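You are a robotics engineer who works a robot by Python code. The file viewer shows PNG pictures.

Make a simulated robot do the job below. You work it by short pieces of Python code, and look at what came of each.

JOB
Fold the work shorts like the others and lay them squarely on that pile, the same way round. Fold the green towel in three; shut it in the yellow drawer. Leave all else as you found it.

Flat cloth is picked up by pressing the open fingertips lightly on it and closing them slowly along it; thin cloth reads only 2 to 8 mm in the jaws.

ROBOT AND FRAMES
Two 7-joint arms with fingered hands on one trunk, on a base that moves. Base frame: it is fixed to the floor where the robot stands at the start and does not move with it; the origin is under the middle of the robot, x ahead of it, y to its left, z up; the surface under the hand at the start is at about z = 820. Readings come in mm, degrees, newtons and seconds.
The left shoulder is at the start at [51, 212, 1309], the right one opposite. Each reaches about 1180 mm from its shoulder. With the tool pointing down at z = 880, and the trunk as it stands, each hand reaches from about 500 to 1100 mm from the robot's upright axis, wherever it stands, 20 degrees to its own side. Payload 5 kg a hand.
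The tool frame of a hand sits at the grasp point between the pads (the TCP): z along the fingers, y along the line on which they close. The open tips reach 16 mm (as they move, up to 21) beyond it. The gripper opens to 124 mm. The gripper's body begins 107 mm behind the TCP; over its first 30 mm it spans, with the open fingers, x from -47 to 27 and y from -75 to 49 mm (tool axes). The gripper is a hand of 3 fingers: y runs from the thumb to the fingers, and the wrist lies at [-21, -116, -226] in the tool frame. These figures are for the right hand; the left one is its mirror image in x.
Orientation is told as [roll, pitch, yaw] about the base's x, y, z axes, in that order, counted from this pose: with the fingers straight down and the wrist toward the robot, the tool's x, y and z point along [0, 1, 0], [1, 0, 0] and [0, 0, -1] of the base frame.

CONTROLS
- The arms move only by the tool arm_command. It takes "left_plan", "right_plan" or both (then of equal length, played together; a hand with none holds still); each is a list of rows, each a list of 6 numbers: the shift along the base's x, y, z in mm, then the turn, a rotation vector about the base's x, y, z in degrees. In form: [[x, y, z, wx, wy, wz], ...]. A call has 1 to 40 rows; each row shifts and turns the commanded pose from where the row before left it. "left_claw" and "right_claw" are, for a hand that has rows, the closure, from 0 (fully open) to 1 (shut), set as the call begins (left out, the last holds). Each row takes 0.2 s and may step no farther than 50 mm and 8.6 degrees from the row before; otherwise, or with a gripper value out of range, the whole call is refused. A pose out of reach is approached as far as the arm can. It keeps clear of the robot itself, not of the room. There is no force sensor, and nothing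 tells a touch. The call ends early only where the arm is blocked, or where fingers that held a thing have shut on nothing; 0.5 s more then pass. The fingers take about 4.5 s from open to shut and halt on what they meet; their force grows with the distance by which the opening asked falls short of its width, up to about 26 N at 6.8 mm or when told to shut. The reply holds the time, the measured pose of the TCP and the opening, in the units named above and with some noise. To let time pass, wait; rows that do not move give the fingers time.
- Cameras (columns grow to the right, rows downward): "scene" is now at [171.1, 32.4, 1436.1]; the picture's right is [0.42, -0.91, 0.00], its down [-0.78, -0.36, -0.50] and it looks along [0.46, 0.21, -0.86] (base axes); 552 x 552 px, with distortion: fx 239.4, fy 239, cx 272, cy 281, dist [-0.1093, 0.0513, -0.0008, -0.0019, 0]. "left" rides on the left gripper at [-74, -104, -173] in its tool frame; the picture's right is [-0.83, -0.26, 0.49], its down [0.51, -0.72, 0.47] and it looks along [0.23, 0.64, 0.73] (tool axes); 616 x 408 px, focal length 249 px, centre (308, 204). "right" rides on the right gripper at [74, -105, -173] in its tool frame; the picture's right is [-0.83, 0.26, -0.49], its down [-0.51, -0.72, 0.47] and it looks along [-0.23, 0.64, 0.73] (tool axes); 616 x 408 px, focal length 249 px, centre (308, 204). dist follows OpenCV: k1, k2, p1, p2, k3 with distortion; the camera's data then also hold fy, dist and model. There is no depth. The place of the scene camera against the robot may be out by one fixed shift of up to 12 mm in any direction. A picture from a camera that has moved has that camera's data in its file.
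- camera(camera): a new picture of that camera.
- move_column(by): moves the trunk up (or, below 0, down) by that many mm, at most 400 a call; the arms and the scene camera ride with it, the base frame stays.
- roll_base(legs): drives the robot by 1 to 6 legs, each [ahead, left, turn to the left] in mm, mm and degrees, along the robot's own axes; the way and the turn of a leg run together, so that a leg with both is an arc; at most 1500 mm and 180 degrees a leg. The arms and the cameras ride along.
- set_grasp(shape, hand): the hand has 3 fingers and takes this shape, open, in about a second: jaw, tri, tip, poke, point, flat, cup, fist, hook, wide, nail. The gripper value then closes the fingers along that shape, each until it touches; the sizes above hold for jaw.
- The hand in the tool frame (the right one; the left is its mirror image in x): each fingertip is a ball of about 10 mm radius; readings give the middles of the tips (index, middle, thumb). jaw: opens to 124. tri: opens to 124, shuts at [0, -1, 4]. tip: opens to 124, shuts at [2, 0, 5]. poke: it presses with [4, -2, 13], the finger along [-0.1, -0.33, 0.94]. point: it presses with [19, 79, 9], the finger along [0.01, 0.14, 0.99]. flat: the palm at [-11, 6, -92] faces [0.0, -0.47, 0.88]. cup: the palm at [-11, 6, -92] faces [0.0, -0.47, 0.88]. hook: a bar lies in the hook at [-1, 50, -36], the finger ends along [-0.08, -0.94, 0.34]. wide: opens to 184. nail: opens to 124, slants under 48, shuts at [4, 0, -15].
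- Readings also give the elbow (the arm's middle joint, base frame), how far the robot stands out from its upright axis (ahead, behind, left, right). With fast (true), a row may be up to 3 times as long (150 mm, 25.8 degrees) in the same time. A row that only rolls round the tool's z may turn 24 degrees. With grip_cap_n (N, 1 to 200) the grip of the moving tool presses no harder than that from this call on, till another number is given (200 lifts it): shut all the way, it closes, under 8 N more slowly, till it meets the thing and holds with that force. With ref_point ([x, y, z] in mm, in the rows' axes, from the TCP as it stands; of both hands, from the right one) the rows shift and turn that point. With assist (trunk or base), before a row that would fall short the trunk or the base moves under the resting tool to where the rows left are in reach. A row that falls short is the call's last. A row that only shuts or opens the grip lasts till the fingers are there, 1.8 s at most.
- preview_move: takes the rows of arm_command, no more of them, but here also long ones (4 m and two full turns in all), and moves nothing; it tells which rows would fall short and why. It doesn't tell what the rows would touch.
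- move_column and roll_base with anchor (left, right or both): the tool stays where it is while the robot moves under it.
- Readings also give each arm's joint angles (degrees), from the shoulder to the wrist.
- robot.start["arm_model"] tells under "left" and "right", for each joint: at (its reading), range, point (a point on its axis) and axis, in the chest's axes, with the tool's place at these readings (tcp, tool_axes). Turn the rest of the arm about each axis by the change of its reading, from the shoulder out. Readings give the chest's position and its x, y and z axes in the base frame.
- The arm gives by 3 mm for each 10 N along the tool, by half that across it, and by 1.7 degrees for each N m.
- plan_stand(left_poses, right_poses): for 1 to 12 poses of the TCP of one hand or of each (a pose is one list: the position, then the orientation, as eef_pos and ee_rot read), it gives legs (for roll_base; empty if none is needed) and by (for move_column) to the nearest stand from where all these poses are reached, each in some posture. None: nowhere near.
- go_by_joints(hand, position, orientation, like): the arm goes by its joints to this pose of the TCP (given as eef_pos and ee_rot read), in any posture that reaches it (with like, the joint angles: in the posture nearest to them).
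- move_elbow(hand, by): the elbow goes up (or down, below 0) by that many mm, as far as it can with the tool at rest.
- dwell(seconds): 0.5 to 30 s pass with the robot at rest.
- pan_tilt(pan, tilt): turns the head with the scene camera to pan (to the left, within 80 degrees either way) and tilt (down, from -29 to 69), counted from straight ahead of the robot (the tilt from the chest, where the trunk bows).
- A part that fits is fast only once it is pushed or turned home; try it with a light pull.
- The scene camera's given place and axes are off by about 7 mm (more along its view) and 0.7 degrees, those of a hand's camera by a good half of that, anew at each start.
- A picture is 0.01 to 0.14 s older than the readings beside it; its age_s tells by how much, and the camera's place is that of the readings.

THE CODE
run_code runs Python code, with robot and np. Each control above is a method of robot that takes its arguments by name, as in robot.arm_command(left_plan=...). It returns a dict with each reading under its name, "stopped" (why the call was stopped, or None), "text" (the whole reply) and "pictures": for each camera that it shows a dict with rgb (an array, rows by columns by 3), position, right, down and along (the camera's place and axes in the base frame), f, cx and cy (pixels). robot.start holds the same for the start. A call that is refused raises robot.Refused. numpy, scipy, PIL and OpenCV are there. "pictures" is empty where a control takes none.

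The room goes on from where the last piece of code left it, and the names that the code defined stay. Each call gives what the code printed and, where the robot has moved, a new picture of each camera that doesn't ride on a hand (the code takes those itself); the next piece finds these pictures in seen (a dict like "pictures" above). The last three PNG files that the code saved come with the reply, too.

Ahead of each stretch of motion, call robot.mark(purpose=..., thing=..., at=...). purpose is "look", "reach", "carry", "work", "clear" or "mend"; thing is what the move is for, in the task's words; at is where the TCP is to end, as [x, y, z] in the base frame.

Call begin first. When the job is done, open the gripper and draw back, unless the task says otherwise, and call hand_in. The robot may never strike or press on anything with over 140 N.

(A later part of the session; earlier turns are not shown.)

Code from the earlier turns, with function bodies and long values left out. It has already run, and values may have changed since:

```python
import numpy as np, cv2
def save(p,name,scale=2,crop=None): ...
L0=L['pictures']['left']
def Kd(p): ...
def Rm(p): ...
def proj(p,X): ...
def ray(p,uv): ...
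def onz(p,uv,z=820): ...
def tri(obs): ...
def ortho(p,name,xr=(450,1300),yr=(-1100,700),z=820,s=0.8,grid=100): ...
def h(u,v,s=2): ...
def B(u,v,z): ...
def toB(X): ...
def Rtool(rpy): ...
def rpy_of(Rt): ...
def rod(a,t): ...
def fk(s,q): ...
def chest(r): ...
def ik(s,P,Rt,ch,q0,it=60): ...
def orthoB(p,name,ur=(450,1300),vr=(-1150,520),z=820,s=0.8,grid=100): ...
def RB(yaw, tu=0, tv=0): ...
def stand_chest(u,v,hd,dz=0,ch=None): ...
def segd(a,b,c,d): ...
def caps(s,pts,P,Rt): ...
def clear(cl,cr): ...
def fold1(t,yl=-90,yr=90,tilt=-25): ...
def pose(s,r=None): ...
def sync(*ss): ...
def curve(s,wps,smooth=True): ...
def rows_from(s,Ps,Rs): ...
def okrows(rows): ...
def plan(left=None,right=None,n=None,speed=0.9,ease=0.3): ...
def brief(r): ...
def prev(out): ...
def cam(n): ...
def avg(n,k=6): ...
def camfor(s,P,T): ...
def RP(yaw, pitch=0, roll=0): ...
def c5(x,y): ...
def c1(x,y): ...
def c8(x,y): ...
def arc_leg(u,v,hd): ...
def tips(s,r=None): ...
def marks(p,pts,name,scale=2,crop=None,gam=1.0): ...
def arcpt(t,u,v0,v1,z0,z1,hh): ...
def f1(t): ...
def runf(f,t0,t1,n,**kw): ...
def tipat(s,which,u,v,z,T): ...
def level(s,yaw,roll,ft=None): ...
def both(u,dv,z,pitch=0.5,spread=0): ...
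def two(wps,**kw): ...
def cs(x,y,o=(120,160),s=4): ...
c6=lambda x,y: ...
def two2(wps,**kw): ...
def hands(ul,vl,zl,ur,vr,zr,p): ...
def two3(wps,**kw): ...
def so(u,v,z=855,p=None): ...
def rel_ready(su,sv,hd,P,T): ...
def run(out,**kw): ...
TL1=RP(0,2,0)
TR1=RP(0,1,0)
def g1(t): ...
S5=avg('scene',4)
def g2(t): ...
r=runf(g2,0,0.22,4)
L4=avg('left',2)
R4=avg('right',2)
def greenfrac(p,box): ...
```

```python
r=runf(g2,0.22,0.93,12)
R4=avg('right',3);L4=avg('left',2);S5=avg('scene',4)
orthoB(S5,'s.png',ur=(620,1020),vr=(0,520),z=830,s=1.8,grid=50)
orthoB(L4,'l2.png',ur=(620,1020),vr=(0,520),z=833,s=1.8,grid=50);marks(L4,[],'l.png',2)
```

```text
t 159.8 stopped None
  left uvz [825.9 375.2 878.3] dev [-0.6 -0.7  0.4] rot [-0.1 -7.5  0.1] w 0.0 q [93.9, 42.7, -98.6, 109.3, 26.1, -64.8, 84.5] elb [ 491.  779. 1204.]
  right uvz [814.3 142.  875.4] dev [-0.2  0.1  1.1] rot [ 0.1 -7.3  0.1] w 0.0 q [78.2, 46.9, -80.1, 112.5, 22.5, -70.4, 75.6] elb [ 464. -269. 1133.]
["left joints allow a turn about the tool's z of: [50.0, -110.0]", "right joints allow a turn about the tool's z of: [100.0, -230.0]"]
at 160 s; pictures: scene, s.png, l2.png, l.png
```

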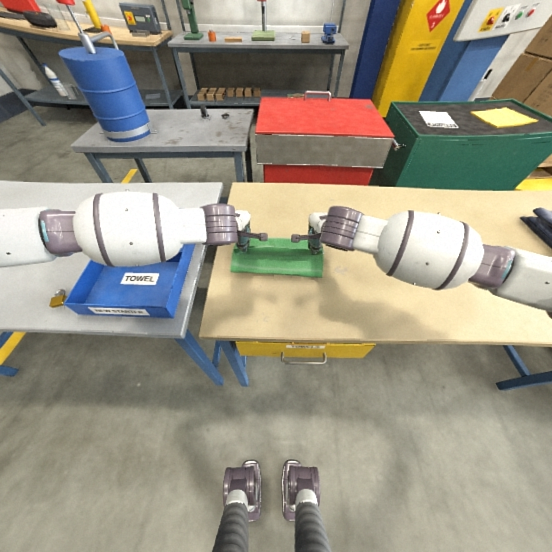

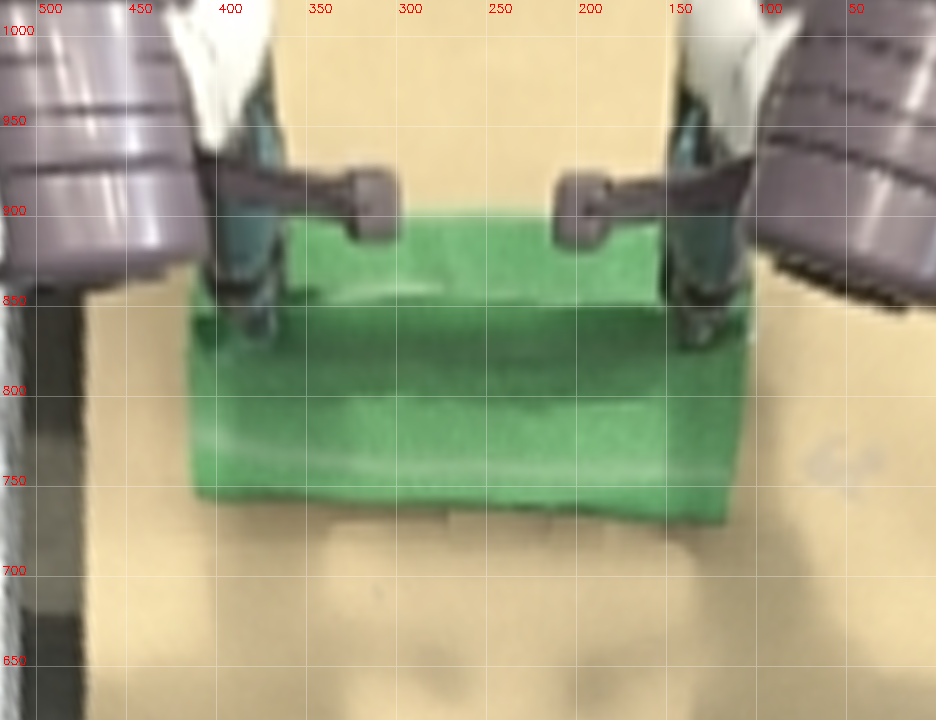

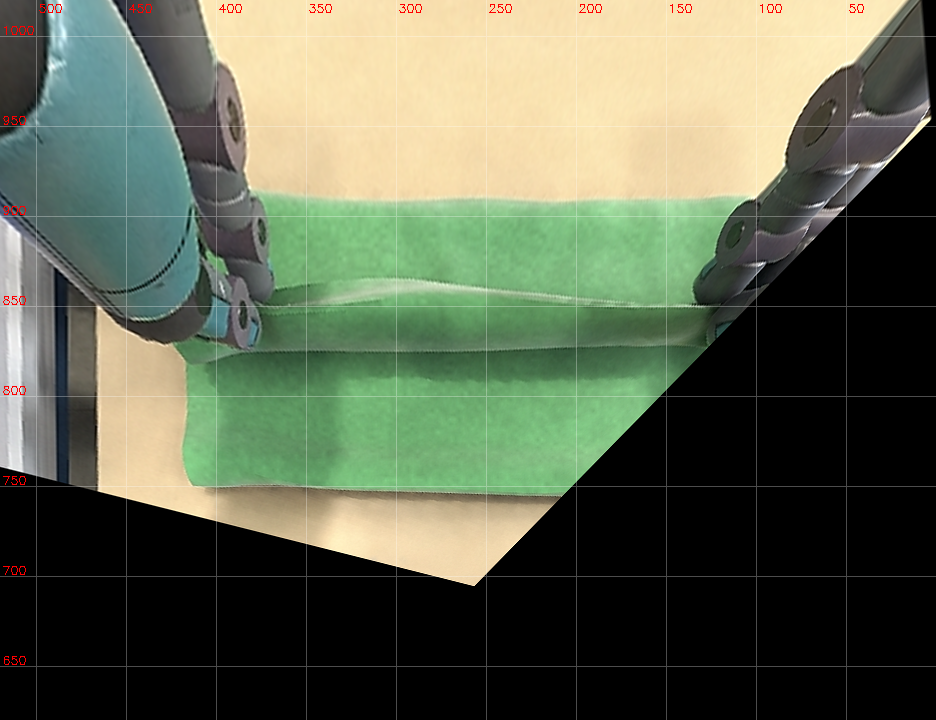

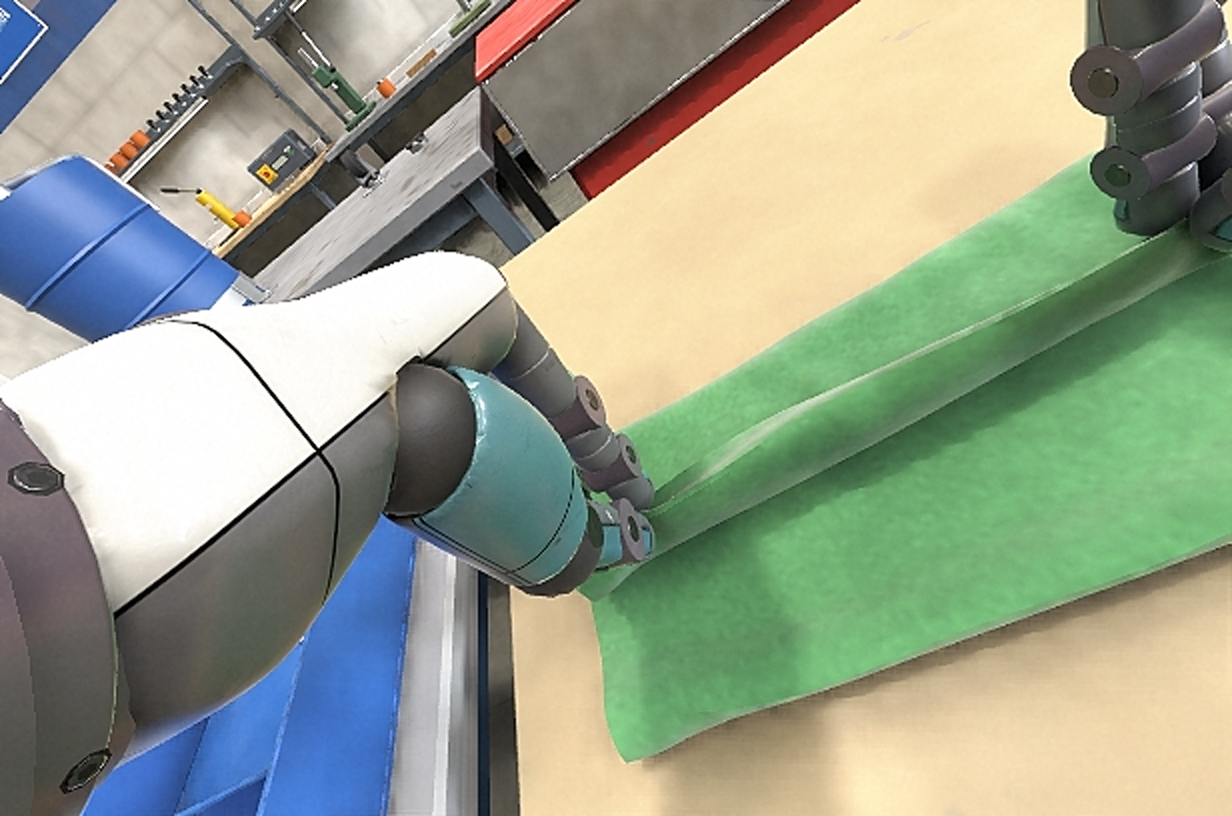

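```python
r=run(plan(left=[(B(819,376,861),RP(0,8,0))],right=[(B(807,142,857),RP(0,8,0))],n=2),quiet=True)
r=run(plan(left=[(B(798,376,862),RP(0,0,0)),(B(762,376,868),RP(0,-6,0))],right=[(B(786,142,858),RP(0,0,0)),(B(750,142,864),RP(0,-6,0))],n=9,ease=0),left_claw=0.72,right_claw=0.72)
R4=avg('right',3);L4=avg('left',2);S5=avg('scene',4)
orthoB(S5,'s.png',ur=(620,1020),vr=(0,520),z=830,s=1.8,grid=50)
marks(R4,[],'r.png',2);marks(L4,[],'l.png',2)
```

```text
t 163.1 stopped None
  left uvz [761.1 375.5 867.1] dev [-0.9 -0.5 -0.9] rot [-0.3  5.9  0.2] w 35.8 q [96.2, 43.7, -99.6, 112.3, 41.8, -67.9, 79.9] elb [ 489.  786. 1217.]
  right uvz [749.5 141.9 864.8] dev [-0.5 -0.1  0.8] rot [-0.2  5.9 -0. ] w 35.7 q [79.1, 47.9, -79.8, 115.5, 36.5, -76.5, 72.4] elb [ 462. -275. 1138.]
["left joints allow a turn about the tool's z of: [220.0, -110.0]", "right joints allow a turn about the tool's z of: [100.0, -230.0]"]
at 163 s; pictures: scene, s.png, r.png, l.png
```

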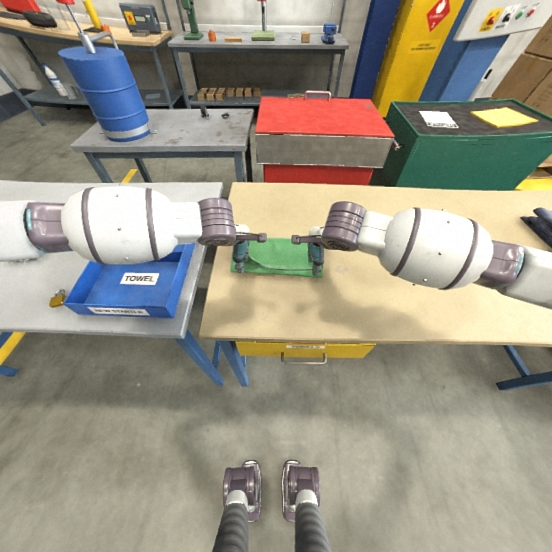

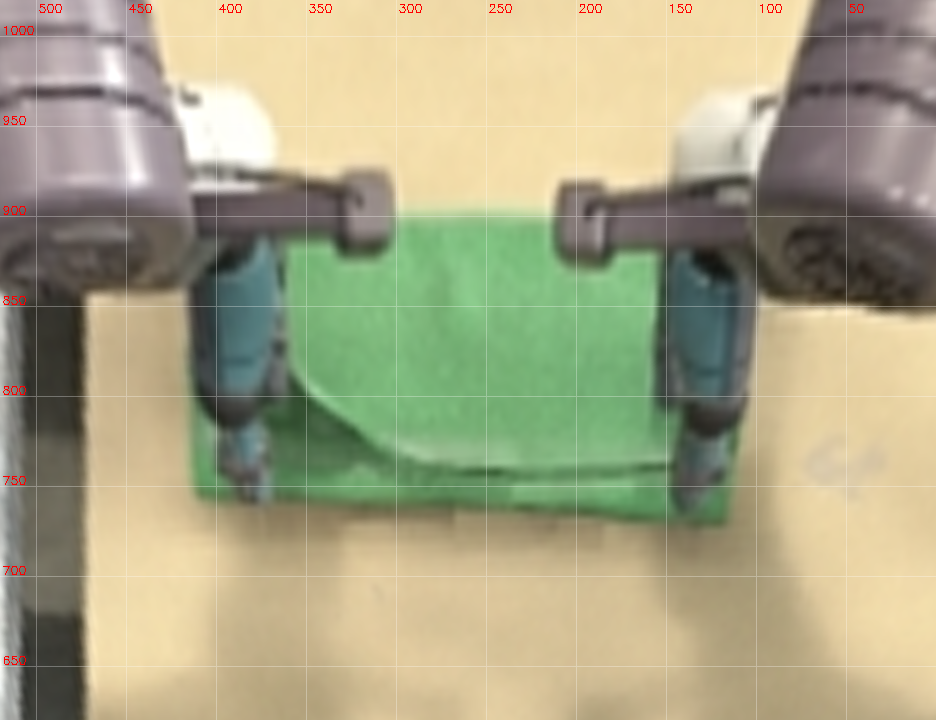

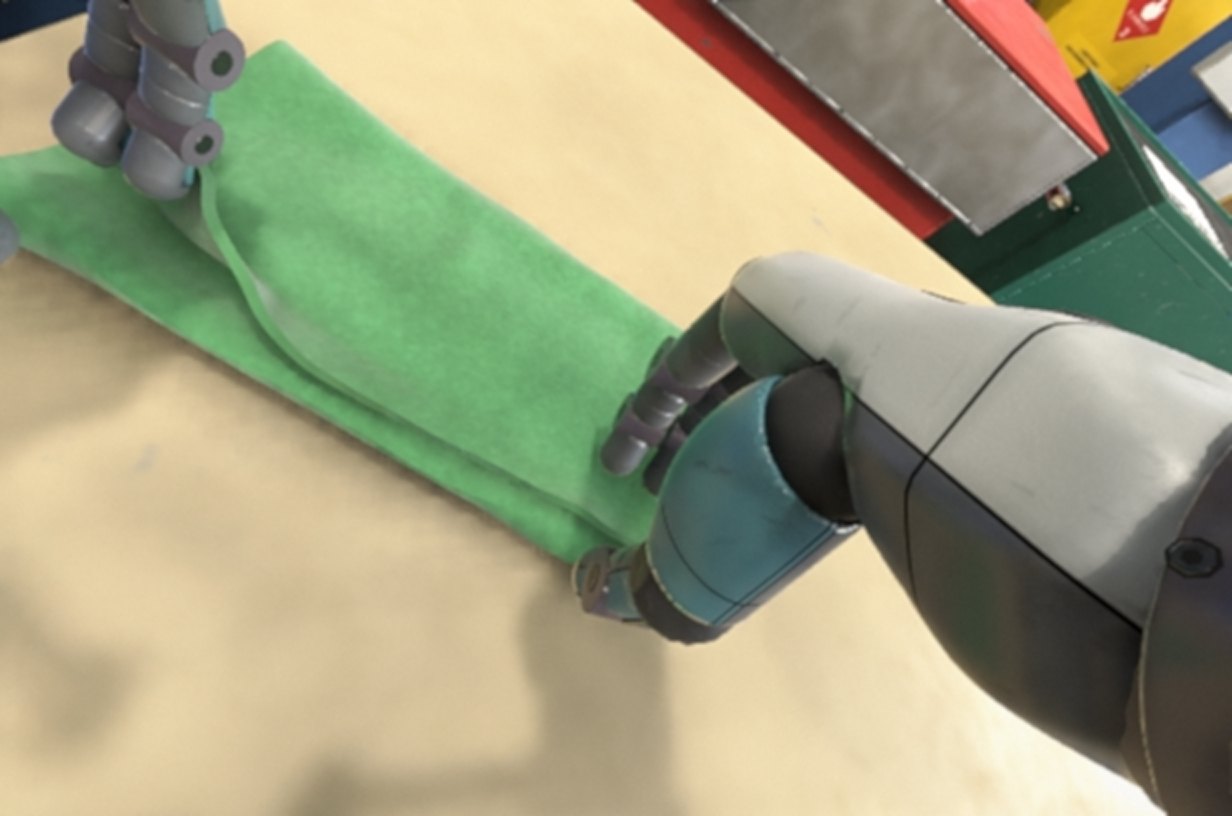

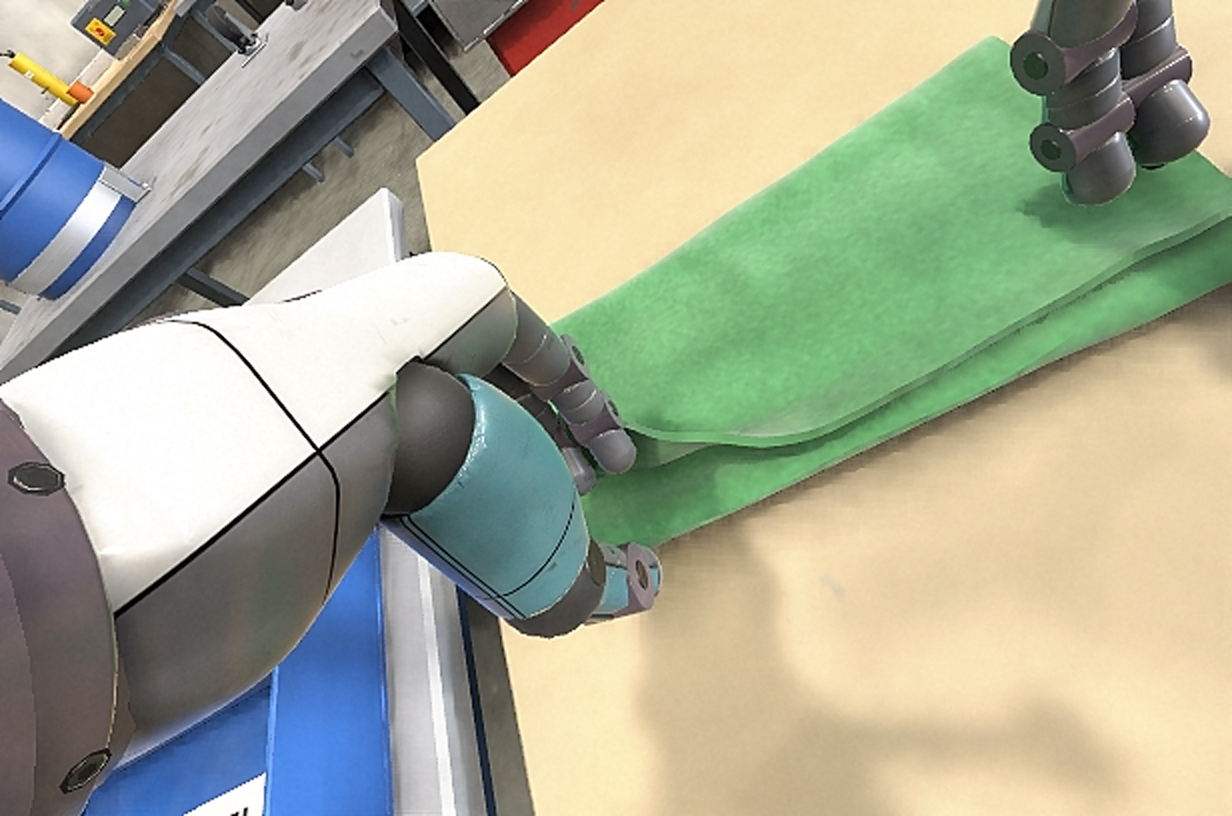

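```python
robot.mark(purpose="mend",thing="green towel",at=list(B(775,388,858)))
r=run(plan(left=[(B(762,378,890),RP(0,-2,0)),(B(830,384,905),RP(0,8,0)),(B(884,388,885),RP(0,14,0))],right=[(B(745,142,885),RP(0,-4,0)),(B(725,142,905),RP(0,0,0))],n=7))
R4=avg('right',3);L4=avg('left',2);S5=avg('scene',4)
orthoB(L4,'l2.png',ur=(700,950),vr=(200,480),z=835,s=3,grid=25)
marks(R4,[],'r.png',4,(0,20,300,200));marks(L4,[],'l.png',2)
```

```text
t 164.9 stopped None
  left uvz [883.  387.1 885.1] dev [-1.  -0.9  0.1] rot [  0.1 -13.8  -0. ] w 35.8 q [93.8, 41.5, -98.2, 103.5, 20.4, -60.2, 85.3] elb [ 497.  772. 1202.]
  right uvz [724.5 141.4 905.3] dev [-0.5 -0.6  0.3] rot [ 0.  0. -0.] w 35.7 q [78.9, 50.7, -79.0, 123.9, 30.8, -79.6, 76.5] elb [ 448. -292. 1148.]
["left joints allow a turn about the tool's z of: [60.0, -110.0]", "right joints allow a turn about the tool's z of: [90.0, -240.0]"]
at 165 s; pictures: scene, l2.png, r.png, l.png
```

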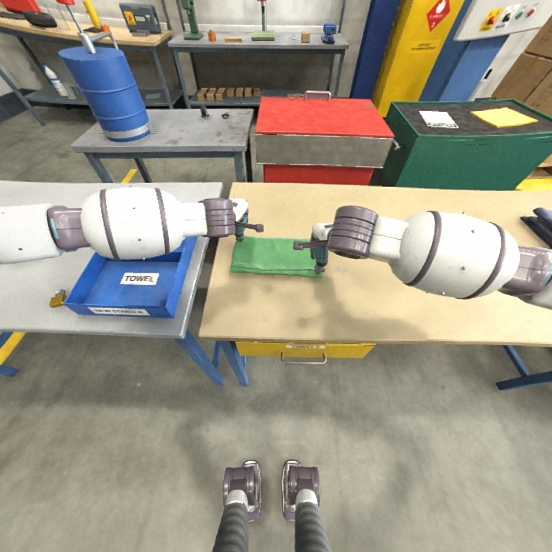

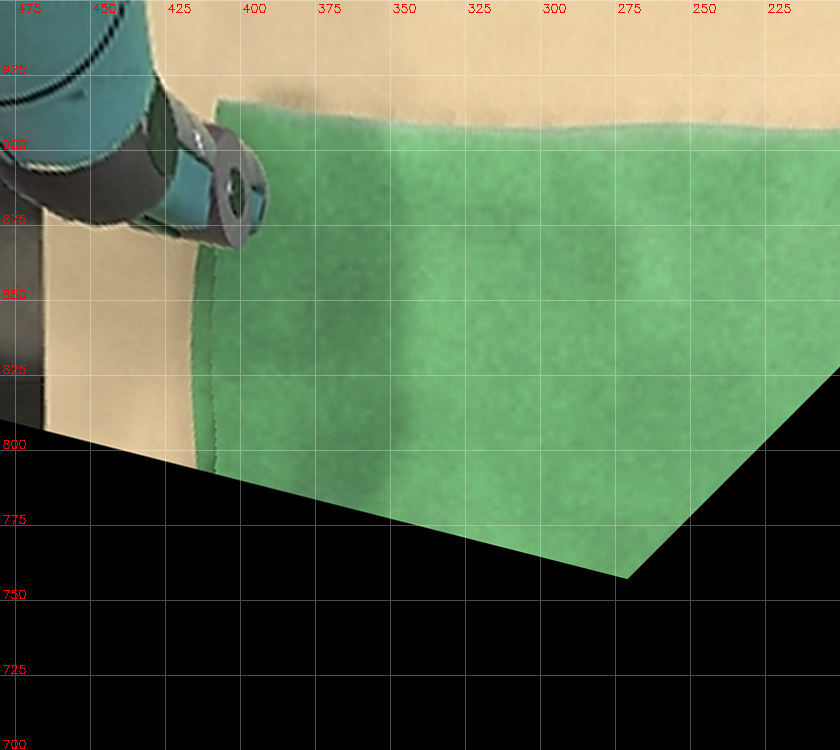

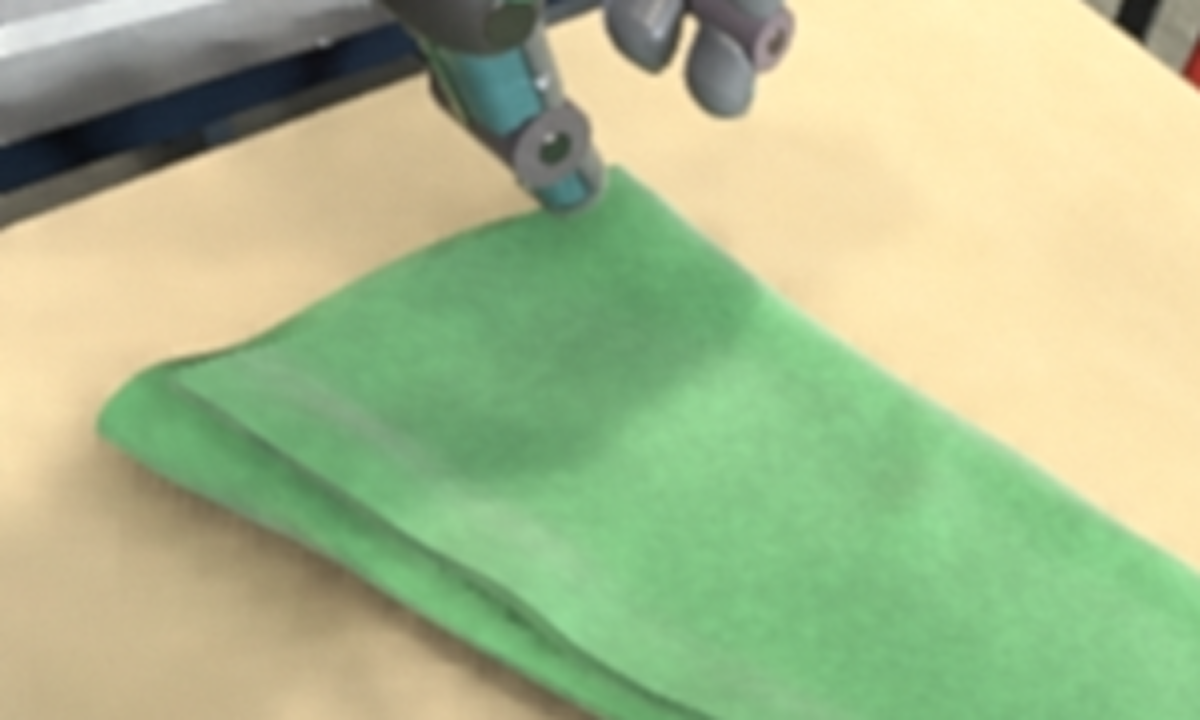

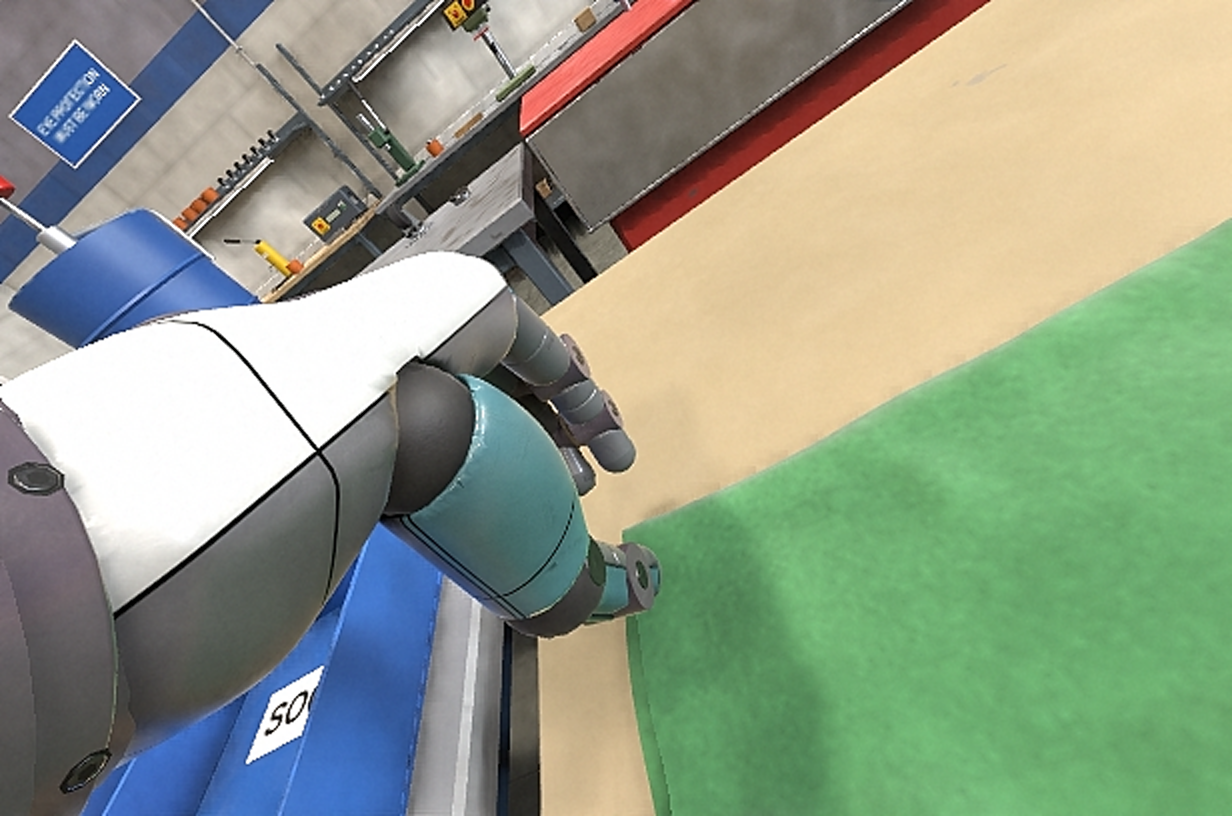

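```python
S9=S5
robot.mark(purpose="reach",thing="yellow drawer",at=list(B(470,163,680)))
leg=arc_leg(-205,259,0);print(leg)
r=robot.roll_base(legs=[leg]);LAST=r;sync();brief(r);x,y,h0=r['robot x, y, heading'];print(toB([x,y,0]),h0-10.35)
R4=avg('right',3);L4=avg('left',3);S5=avg('scene',6)
marks(R4,[],'r.png',2);marks(L4,[],'l.png',2);marks(S5,[],'s.png',7,(200,170,380,320))
```

```text
[-298.6206539442834, 6.374496847782568, -2.0500000000000007]
t 167.6 stopped None
  left uvz [590.6 360.1 884.2] dev [0. 0. 0.] rot [  0.1 -13.8  -2.2] w 35.8 q [93.8, 41.5, -98.2, 103.5, 20.3, -60.2, 85.3] elb [ 220.  760. 1201.]
  right uvz [422.  121.1 905.3] dev [0. 0. 0.] rot [ 0.   0.1 -2.3] w 35.7 q [78.9, 50.7, -79.0, 124.0, 30.9, -79.7, 76.5] elb [ 128. -301. 1148.]
[-201.3  259.     0. ] -0.5499999999999989
at 168 s; pictures: scene, r.png, l.png, s.png
```

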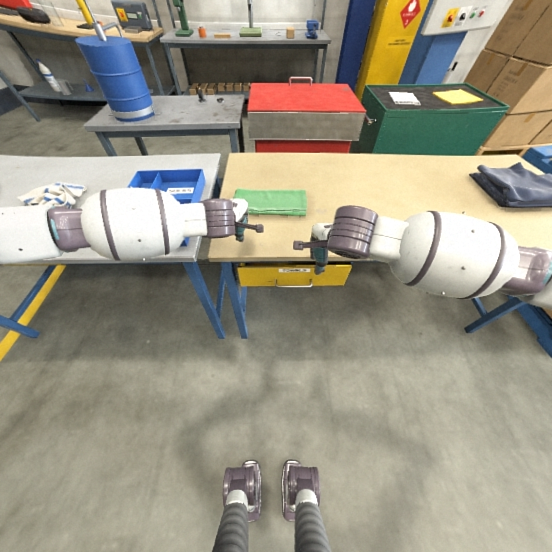

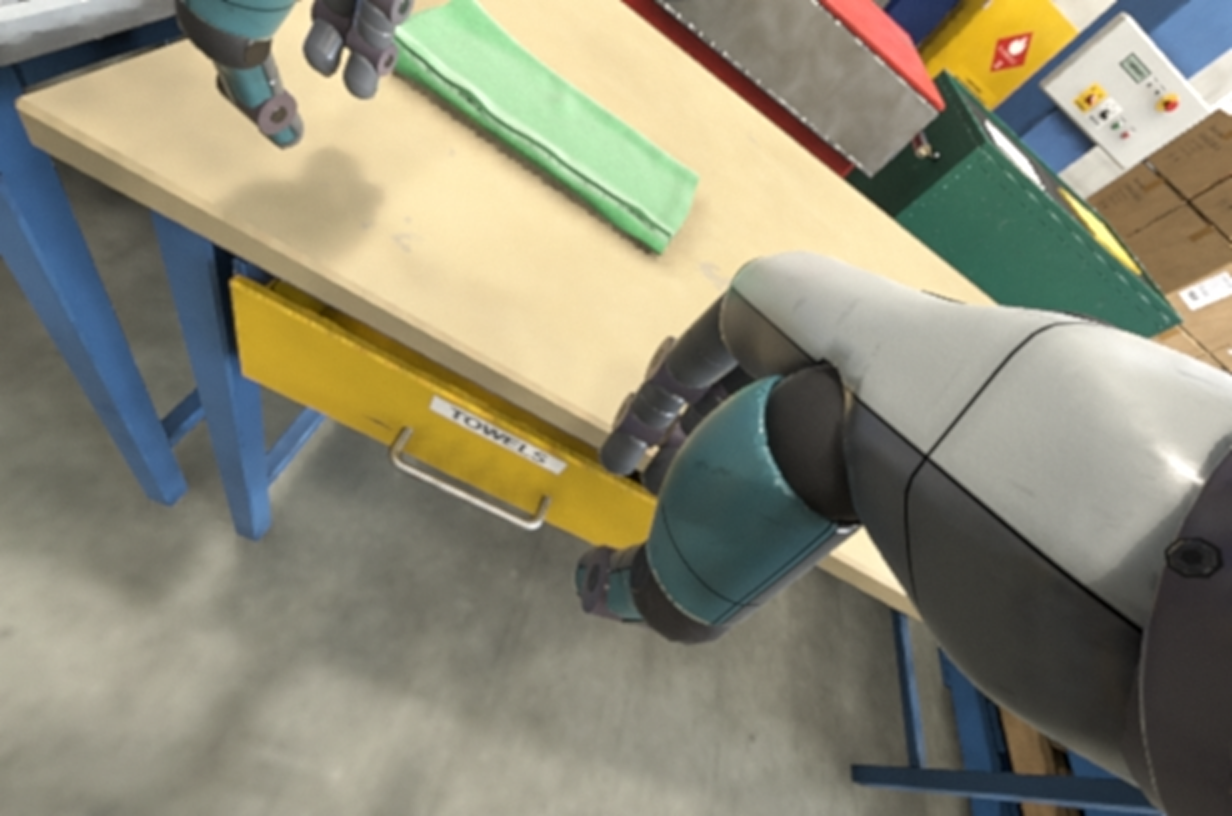

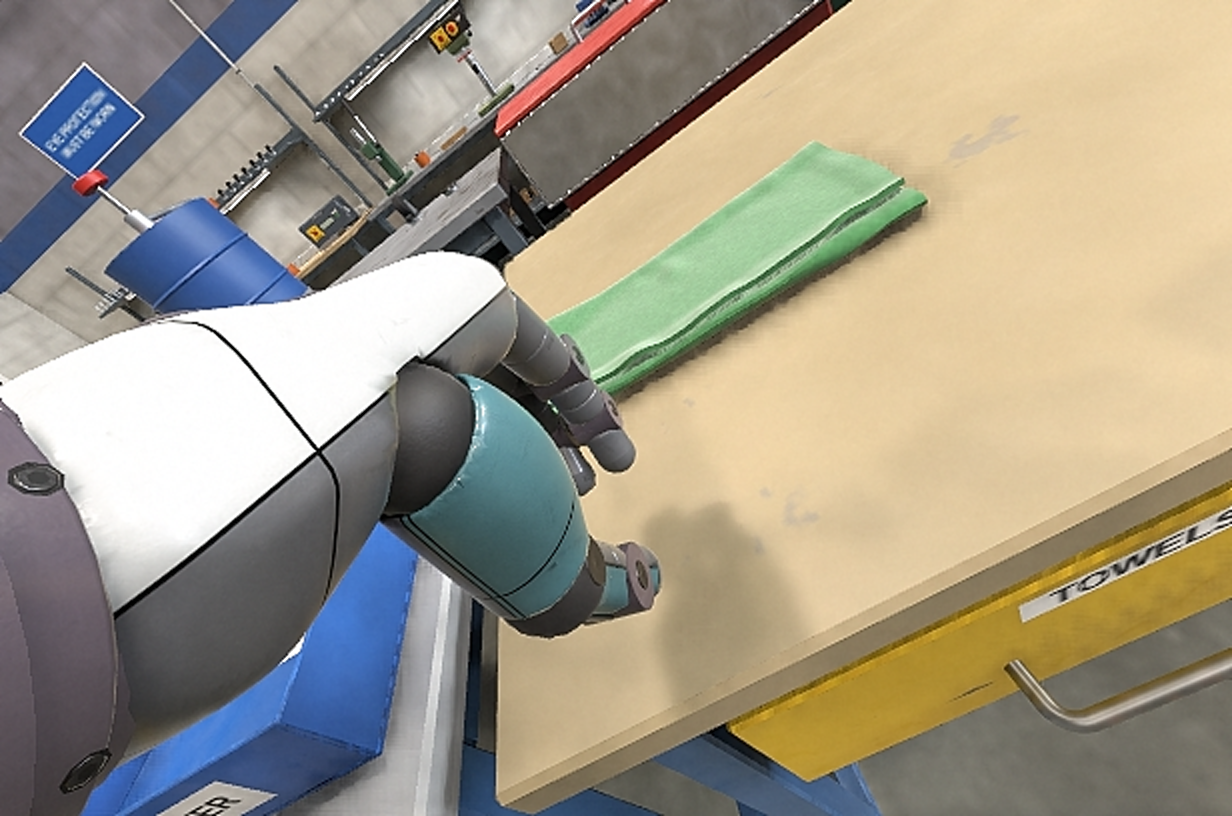

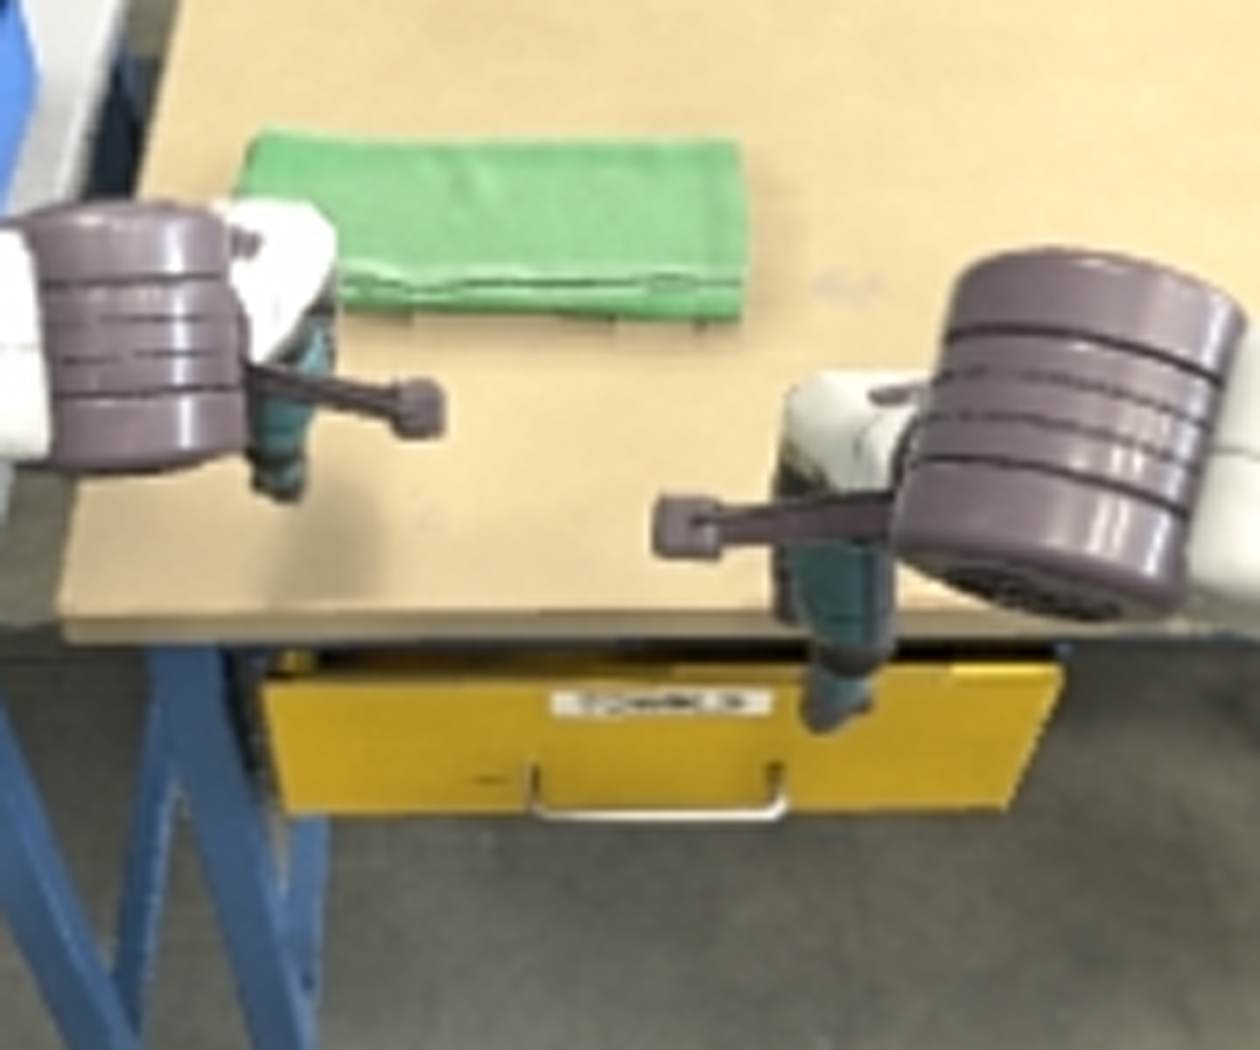

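```python
c7=lambda x,y:cs(x,y,(200,170),7)
RD=R4;LD=L4;SD=S5
for nm,obs in dict(postL=[(RD,h(408,431)),(LD,h(1014,668)),(SD,c7(533,766)),(L0,h(691,459))],postR=[(RD,h(547,499)),(SD,c7(776,766)),(L0,h(831,352))],
  bendL=[(RD,h(395,458)),(LD,h(1070,722)),(SD,c7(541,811)),(L0,h(712,483))],bendR=[(RD,h(534,524)),(SD,c7(778,813)),(L0,h(853,376))],
  frontTL=[(RD,h(229,282)),(LD,h(727,727)),(SD,c7(262,683))],frontBL=[(RD,h(241,376)),(LD,h(808,781)),(SD,c7(288,813))],frontTR=[(SD,c7(1064,682)),(L0,h(993,139))],frontBR=[(SD,c7(1008,807)),(L0,h(985,268))],
  benchTL=[(RD,h(15,102)),(LD,h(497,803)),(SD,c7(55,608))],benchBL=[(RD,h(32,145)),(SD,c7(68,644))]).items():
    X,e=tri(obs);print(nm,toB(X),e)
TD=RP(12,72,0)
for yaw,p in((12,72),(0,72),(15,55)):
    TD=RP(yaw,p,0)
    w=[(B(410,140,820),RP(yaw/2,30,0)),(B(430,160,700),RP(yaw,62,0)),(B(470,163,670),TD),(B(516,163,668),TD),(B(400,163,668),TD),(B(300,163,668),TD),(B(250,163,668),TD),(B(200,163,668),TD),(B(165,163,668),TD)]
    pr=robot.preview_move(right_plan=rows_from('right',[a for a,b in w],[b for a,b in w]));print(yaw,p,pr['text'].split('\n')[0])
```

```text
postL [555.8 237.1 637.5] [array([-0.8, -3.5]), array([ 1.8, -0.2]), array([0.1, 0.3]), array([2.2, 0.7])]
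postR [539.5  96.9 661.6] [array([-1.9, -1.8]), array([ 0.3, -0.2]), array([ 2.9, -0.5])]
bendL [523.7 233.6 639.8] [array([-1.1, -2.9]), array([1.1, 0.1]), array([0., 0.]), array([2.9, 0.4])]
bendR [522.1  94.5 639.7] [array([-1.6, -2.2]), array([ 0.3, -0.3]), array([3.4, 0.3])]
frontTL [561.  392.2 712. ] [array([ 0.9, -2.9]), array([4.1, 0.9]), array([-0.7,  0.5])]
frontBL [556.2 389.  587.1] [array([-0. , -2.6]), array([2.7, 0.2]), array([-0.2,  0.7])]
frontTR [555.  -58.4 720.4] [array([-0. , -0.5]), array([1.2, 1.1])]
frontBR [556.  -58.9 591.7] [array([ 0.1, -0.2]), array([0.2, 0.5])]
benchTL [538.3 482.7 805.3] [array([-2.4, -5.2]), array([5.1, 0.5]), array([-0.3,  0.2])]
benchBL [537.3 480.7 776.2] [array([ 0.4, -1.6]), array([0.1, 0.5])]
12 72 every row is in reach
0 72 every row is in reach
15 55 every row is in reach
at 168 s; pictures: scene
```

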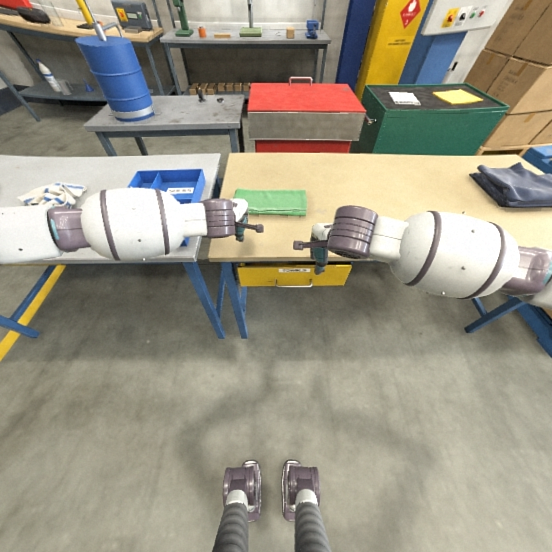

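```python
TD=RP(0,72,0)
robot.mark(purpose="reach",thing="yellow drawer",at=list(B(517,163,657)))
r=run(plan(right=[(B(415,140,800),RP(0,30,0)),(B(425,158,700),RP(0,60,0)),(B(455,163,662),TD)],n=12),right_claw=0.5)
RD2=avg('right',4);marks(RD2,tips('right'),'r.png',2)
print(toB(RD2['position']),toB(tips('right')))
```

```text
t 170.4 stopped None
  left uvz [590.5 360.2 885.1] dev [-0.1  0.1  0.9] rot [  0.1 -13.8  -2.2] w 35.8 q [93.8, 41.5, -98.2, 103.5, 20.3, -60.2, 85.3] elb [ 220.  760. 1202.]
  right uvz [454.8 163.6 662.1] dev [-0.2  0.6  0.1] rot [  0.2 -72.2  -0. ] w 59.7 q [49.1, 27.7, -93.4, 72.7, -82.4, -85.6, 135.3] elb [  57. -143.  927.]
["right joints allow a turn about the tool's z of: [70.0, -300.0]"]
[256.8 236.5 616.4] [[471.6 171.4 699.6]
 [471.6 147.5 699. ]
 [445.4 163.8 622.3]]
at 170 s; pictures: scene, r.png
```

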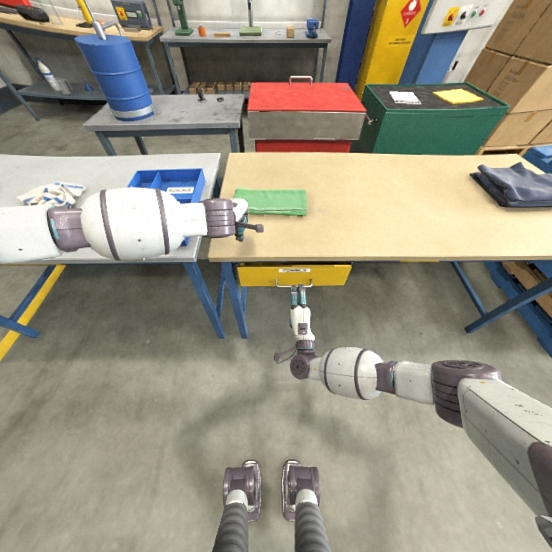

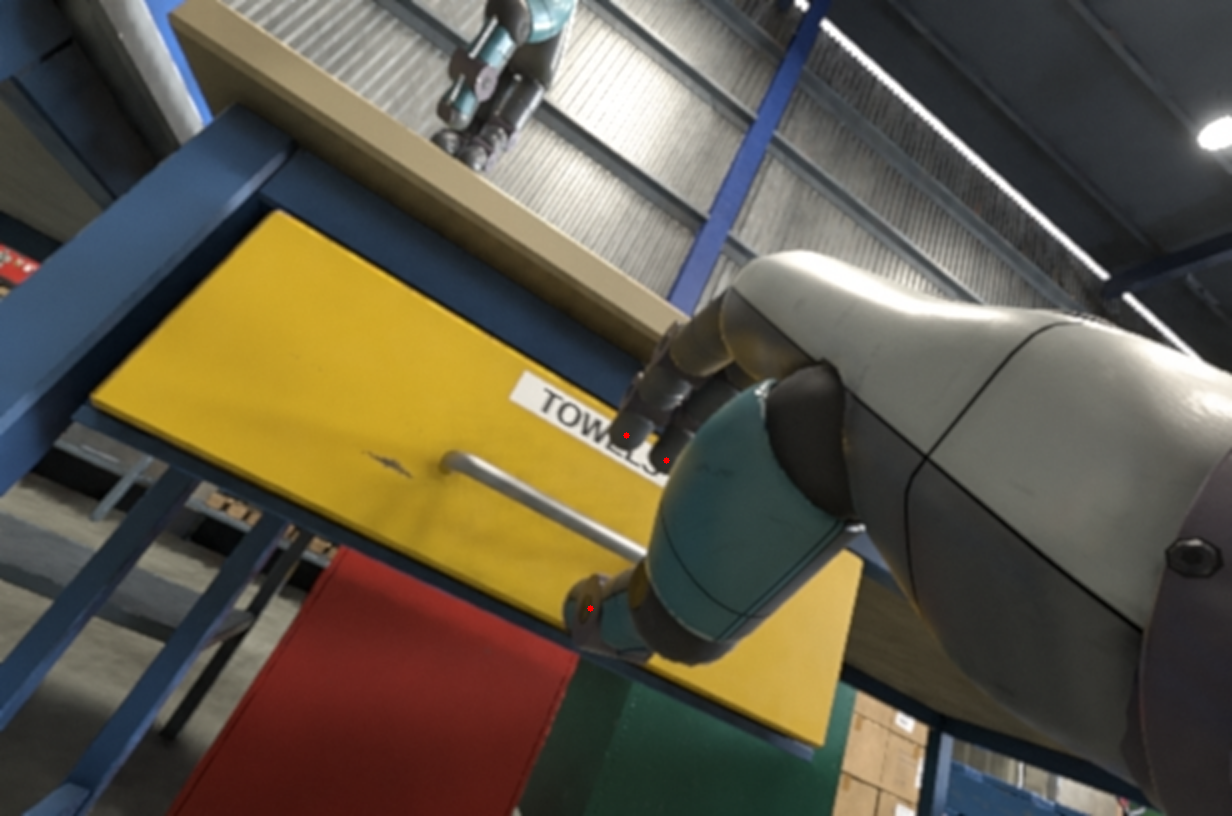

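```python
for nm,obs in dict(bendL=[(RD,h(396,459)),(RD2,h(460,461))],frontTL=[(RD,h(229,282)),(RD2,h(276,210))],frontBL=[(RD,h(241,376)),(RD2,h(89,400))],benchTL=[(RD,h(15,102)),(RD2,h(188,0))],postL=[(RD,h(408,431)),(RD2,h(450,462))]).items():
    X,e=tri(obs);print(nm,toB(X),e)
# bar as intersection of two view planes
def plane(p,a,b):
    v=ray(p,[a,b]);n=np.cross(v[0],v[1]);n/=np.linalg.norm(n);return toB(n),n@p['position']
n1,d1=plane(RD,h(410,470),h(520,521));n2,d2=plane(RD2,h(480,469),h(638,556))
for v in(200,163,130):print(v,np.linalg.solve(np.array([n1[[0,2]],n2[[0,2]]]),[d1-n1[1]*v,d2-n2[1]*v]))
```

```text
bendL [510.8 229.1 658.5] [array([-1.2, -0.6]), array([1.9, 1.2])]
frontTL [540.8 379.2 734.5] [array([-1.1, -0.2]), array([0.9, 1. ])]
frontBL [539.5 378.3 611.3] [array([-1.3, -0.2]), array([2.2, 1.4])]
benchTL [531.3 474.2 808. ] [array([-0.7, -0.2]), array([0.3, 0.5])]
postL [538.3 232.9 660.1] [array([-1.1, -0.6]), array([1.7, 1.1])]
200 [507.1 658.8]
163 [507.6 658.4]
130 [507.9 658. ]
at 170 s; pictures: none, as the robot has not moved
```

```python
r=run(plan(right=[(B(500,163,660),TD),(B(514,163,660),TD)],n=6),right_claw=0.78)
r=run(plan(right=[(B(514,163,660),TD)],n=1),right_claw=1)
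print(r['right_fingertips'])
robot.mark(purpose="work",thing="yellow drawer",at=list(B(214,163,660)))
r=run(plan(right=[(B(474,163,660),TD)],n=5))
print(r['right_fingertips'])
R4=avg('right',2);marks(R4,[],'r.png',2)
```

```text
t 172.3 stopped None
  left uvz [590.2 360.  885. ] dev [-0.4 -0.   0.8] rot [  0.1 -13.8  -2.2] w 35.8 q [93.7, 41.5, -98.2, 103.5, 20.3, -60.1, 85.3] elb [ 220.  760. 1202.]
  right uvz [513.8 162.8 660.3] dev [-0.2 -0.2  0.3] rot [ -0.  -72.    0.1] w 28.2 q [52.0, 24.4, -92.4, 65.3, -80.8, -81.7, 139.0] elb [  83. -118.  930.]
["right joints allow a turn about the tool's z of: [70.0, -320.0]"]
t 174.8 stopped None
  left uvz [591.  359.8 884.9] dev [ 0.4 -0.3  0.7] rot [  0.1 -13.8  -2.2] w 35.8 q [93.8, 41.5, -98.2, 103.5, 20.3, -60.2, 85.3] elb [ 220.  760. 1202.]
  right uvz [515.4 162.1 658.2] dev [ 1.4 -0.9 -1.8] rot [  0.1 -72.   -0. ] w 0.5 q [52.1, 24.2, -92.4, 64.8, -80.8, -81.6, 139.4] elb [  84. -116.  930.]
["right joints allow a turn about the tool's z of: [70.0, -320.0]"]
[[10.9, 2.6, 3.6], [-14.7, 3.5, 2.8], [1.1, -13.9, 3.0]]
t 176.3 stopped None
  left uvz [591.4 360.3 884. ] dev [ 0.8  0.3 -0.2] rot [  0.1 -13.7  -2.2] w 35.8 q [93.7, 41.5, -98.2, 103.5, 20.3, -60.1, 85.3] elb [ 219.  760. 1202.]
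  right uvz [478.7 164.1 657.8] dev [ 4.7  1.1 -2.2] rot [  0.1 -71.9  -0. ] w 0.6 q [50.6, 26.2, -93.8, 69.4, -81.0, -84.4, 137.0] elb [  69. -132.  929.]
["right joints allow a turn about the tool's z of: [70.0, -320.0]"]
[[4.7, 3.2, 3.1], [-15.4, 2.7, 3.8], [-1.0, -12.4, 1.9]]
at 176 s; pictures: scene, r.png
```

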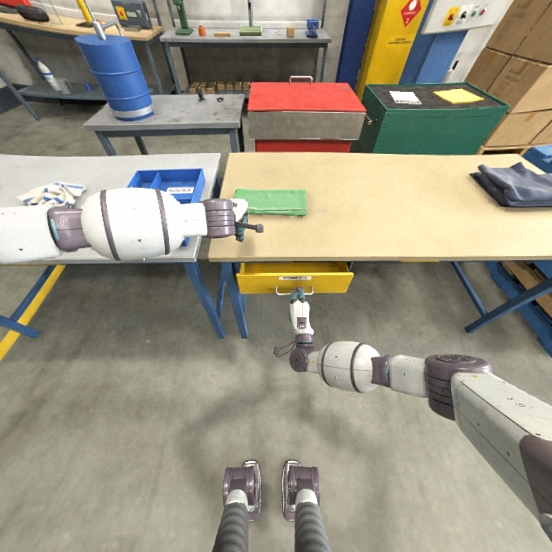

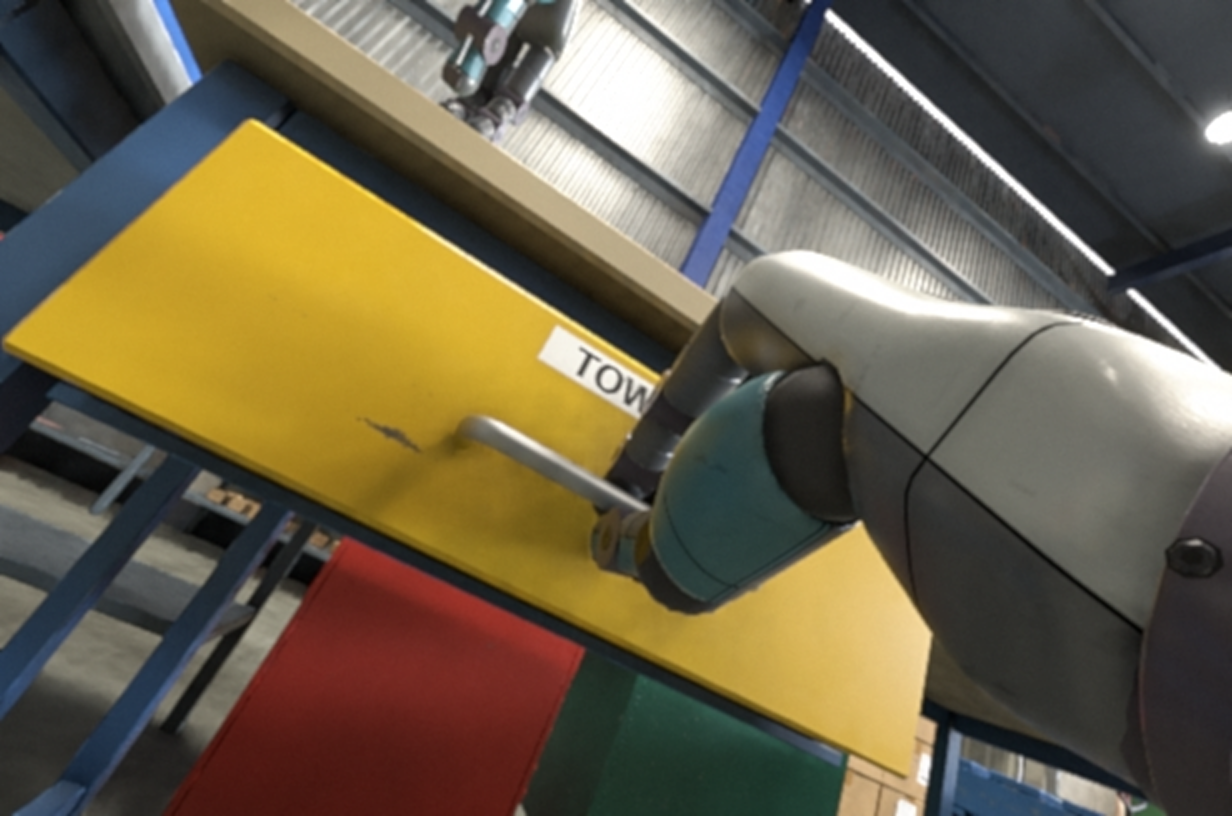

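```python
r=run(plan(right=[(B(310,163,657),TD)],n=9))
print(r['right_fingertips'])
S5=avg('scene',4);L4=avg('left',2);marks(S5,[],'s.png',7,(200,220,380,370),gam=0.7);marks(L4,[],'l.png',2,gam=0.7)
```

```text
t 178.7 stopped None
  left uvz [590.7 360.  884.4] dev [ 0.1 -0.   0.2] rot [  0.1 -13.8  -2.2] w 35.8 q [93.8, 41.6, -98.2, 103.5, 20.3, -60.2, 85.3] elb [ 220.  760. 1201.]
  right uvz [313.7 162.7 657.1] dev [ 3.7 -0.3  0.1] rot [  0.1 -72.   -0.1] w 0.5 q [42.0, 32.3, -97.5, 83.7, -87.1, -95.1, 129.1] elb [  -2. -178.  917.]
["right joints allow a turn about the tool's z of: [60.0, -260.0]"]
[[10.6, 4.4, 4.2], [-15.4, 2.7, 3.8], [1.6, -12.1, 1.5]]
at 179 s; pictures: scene, s.png, l.png
```

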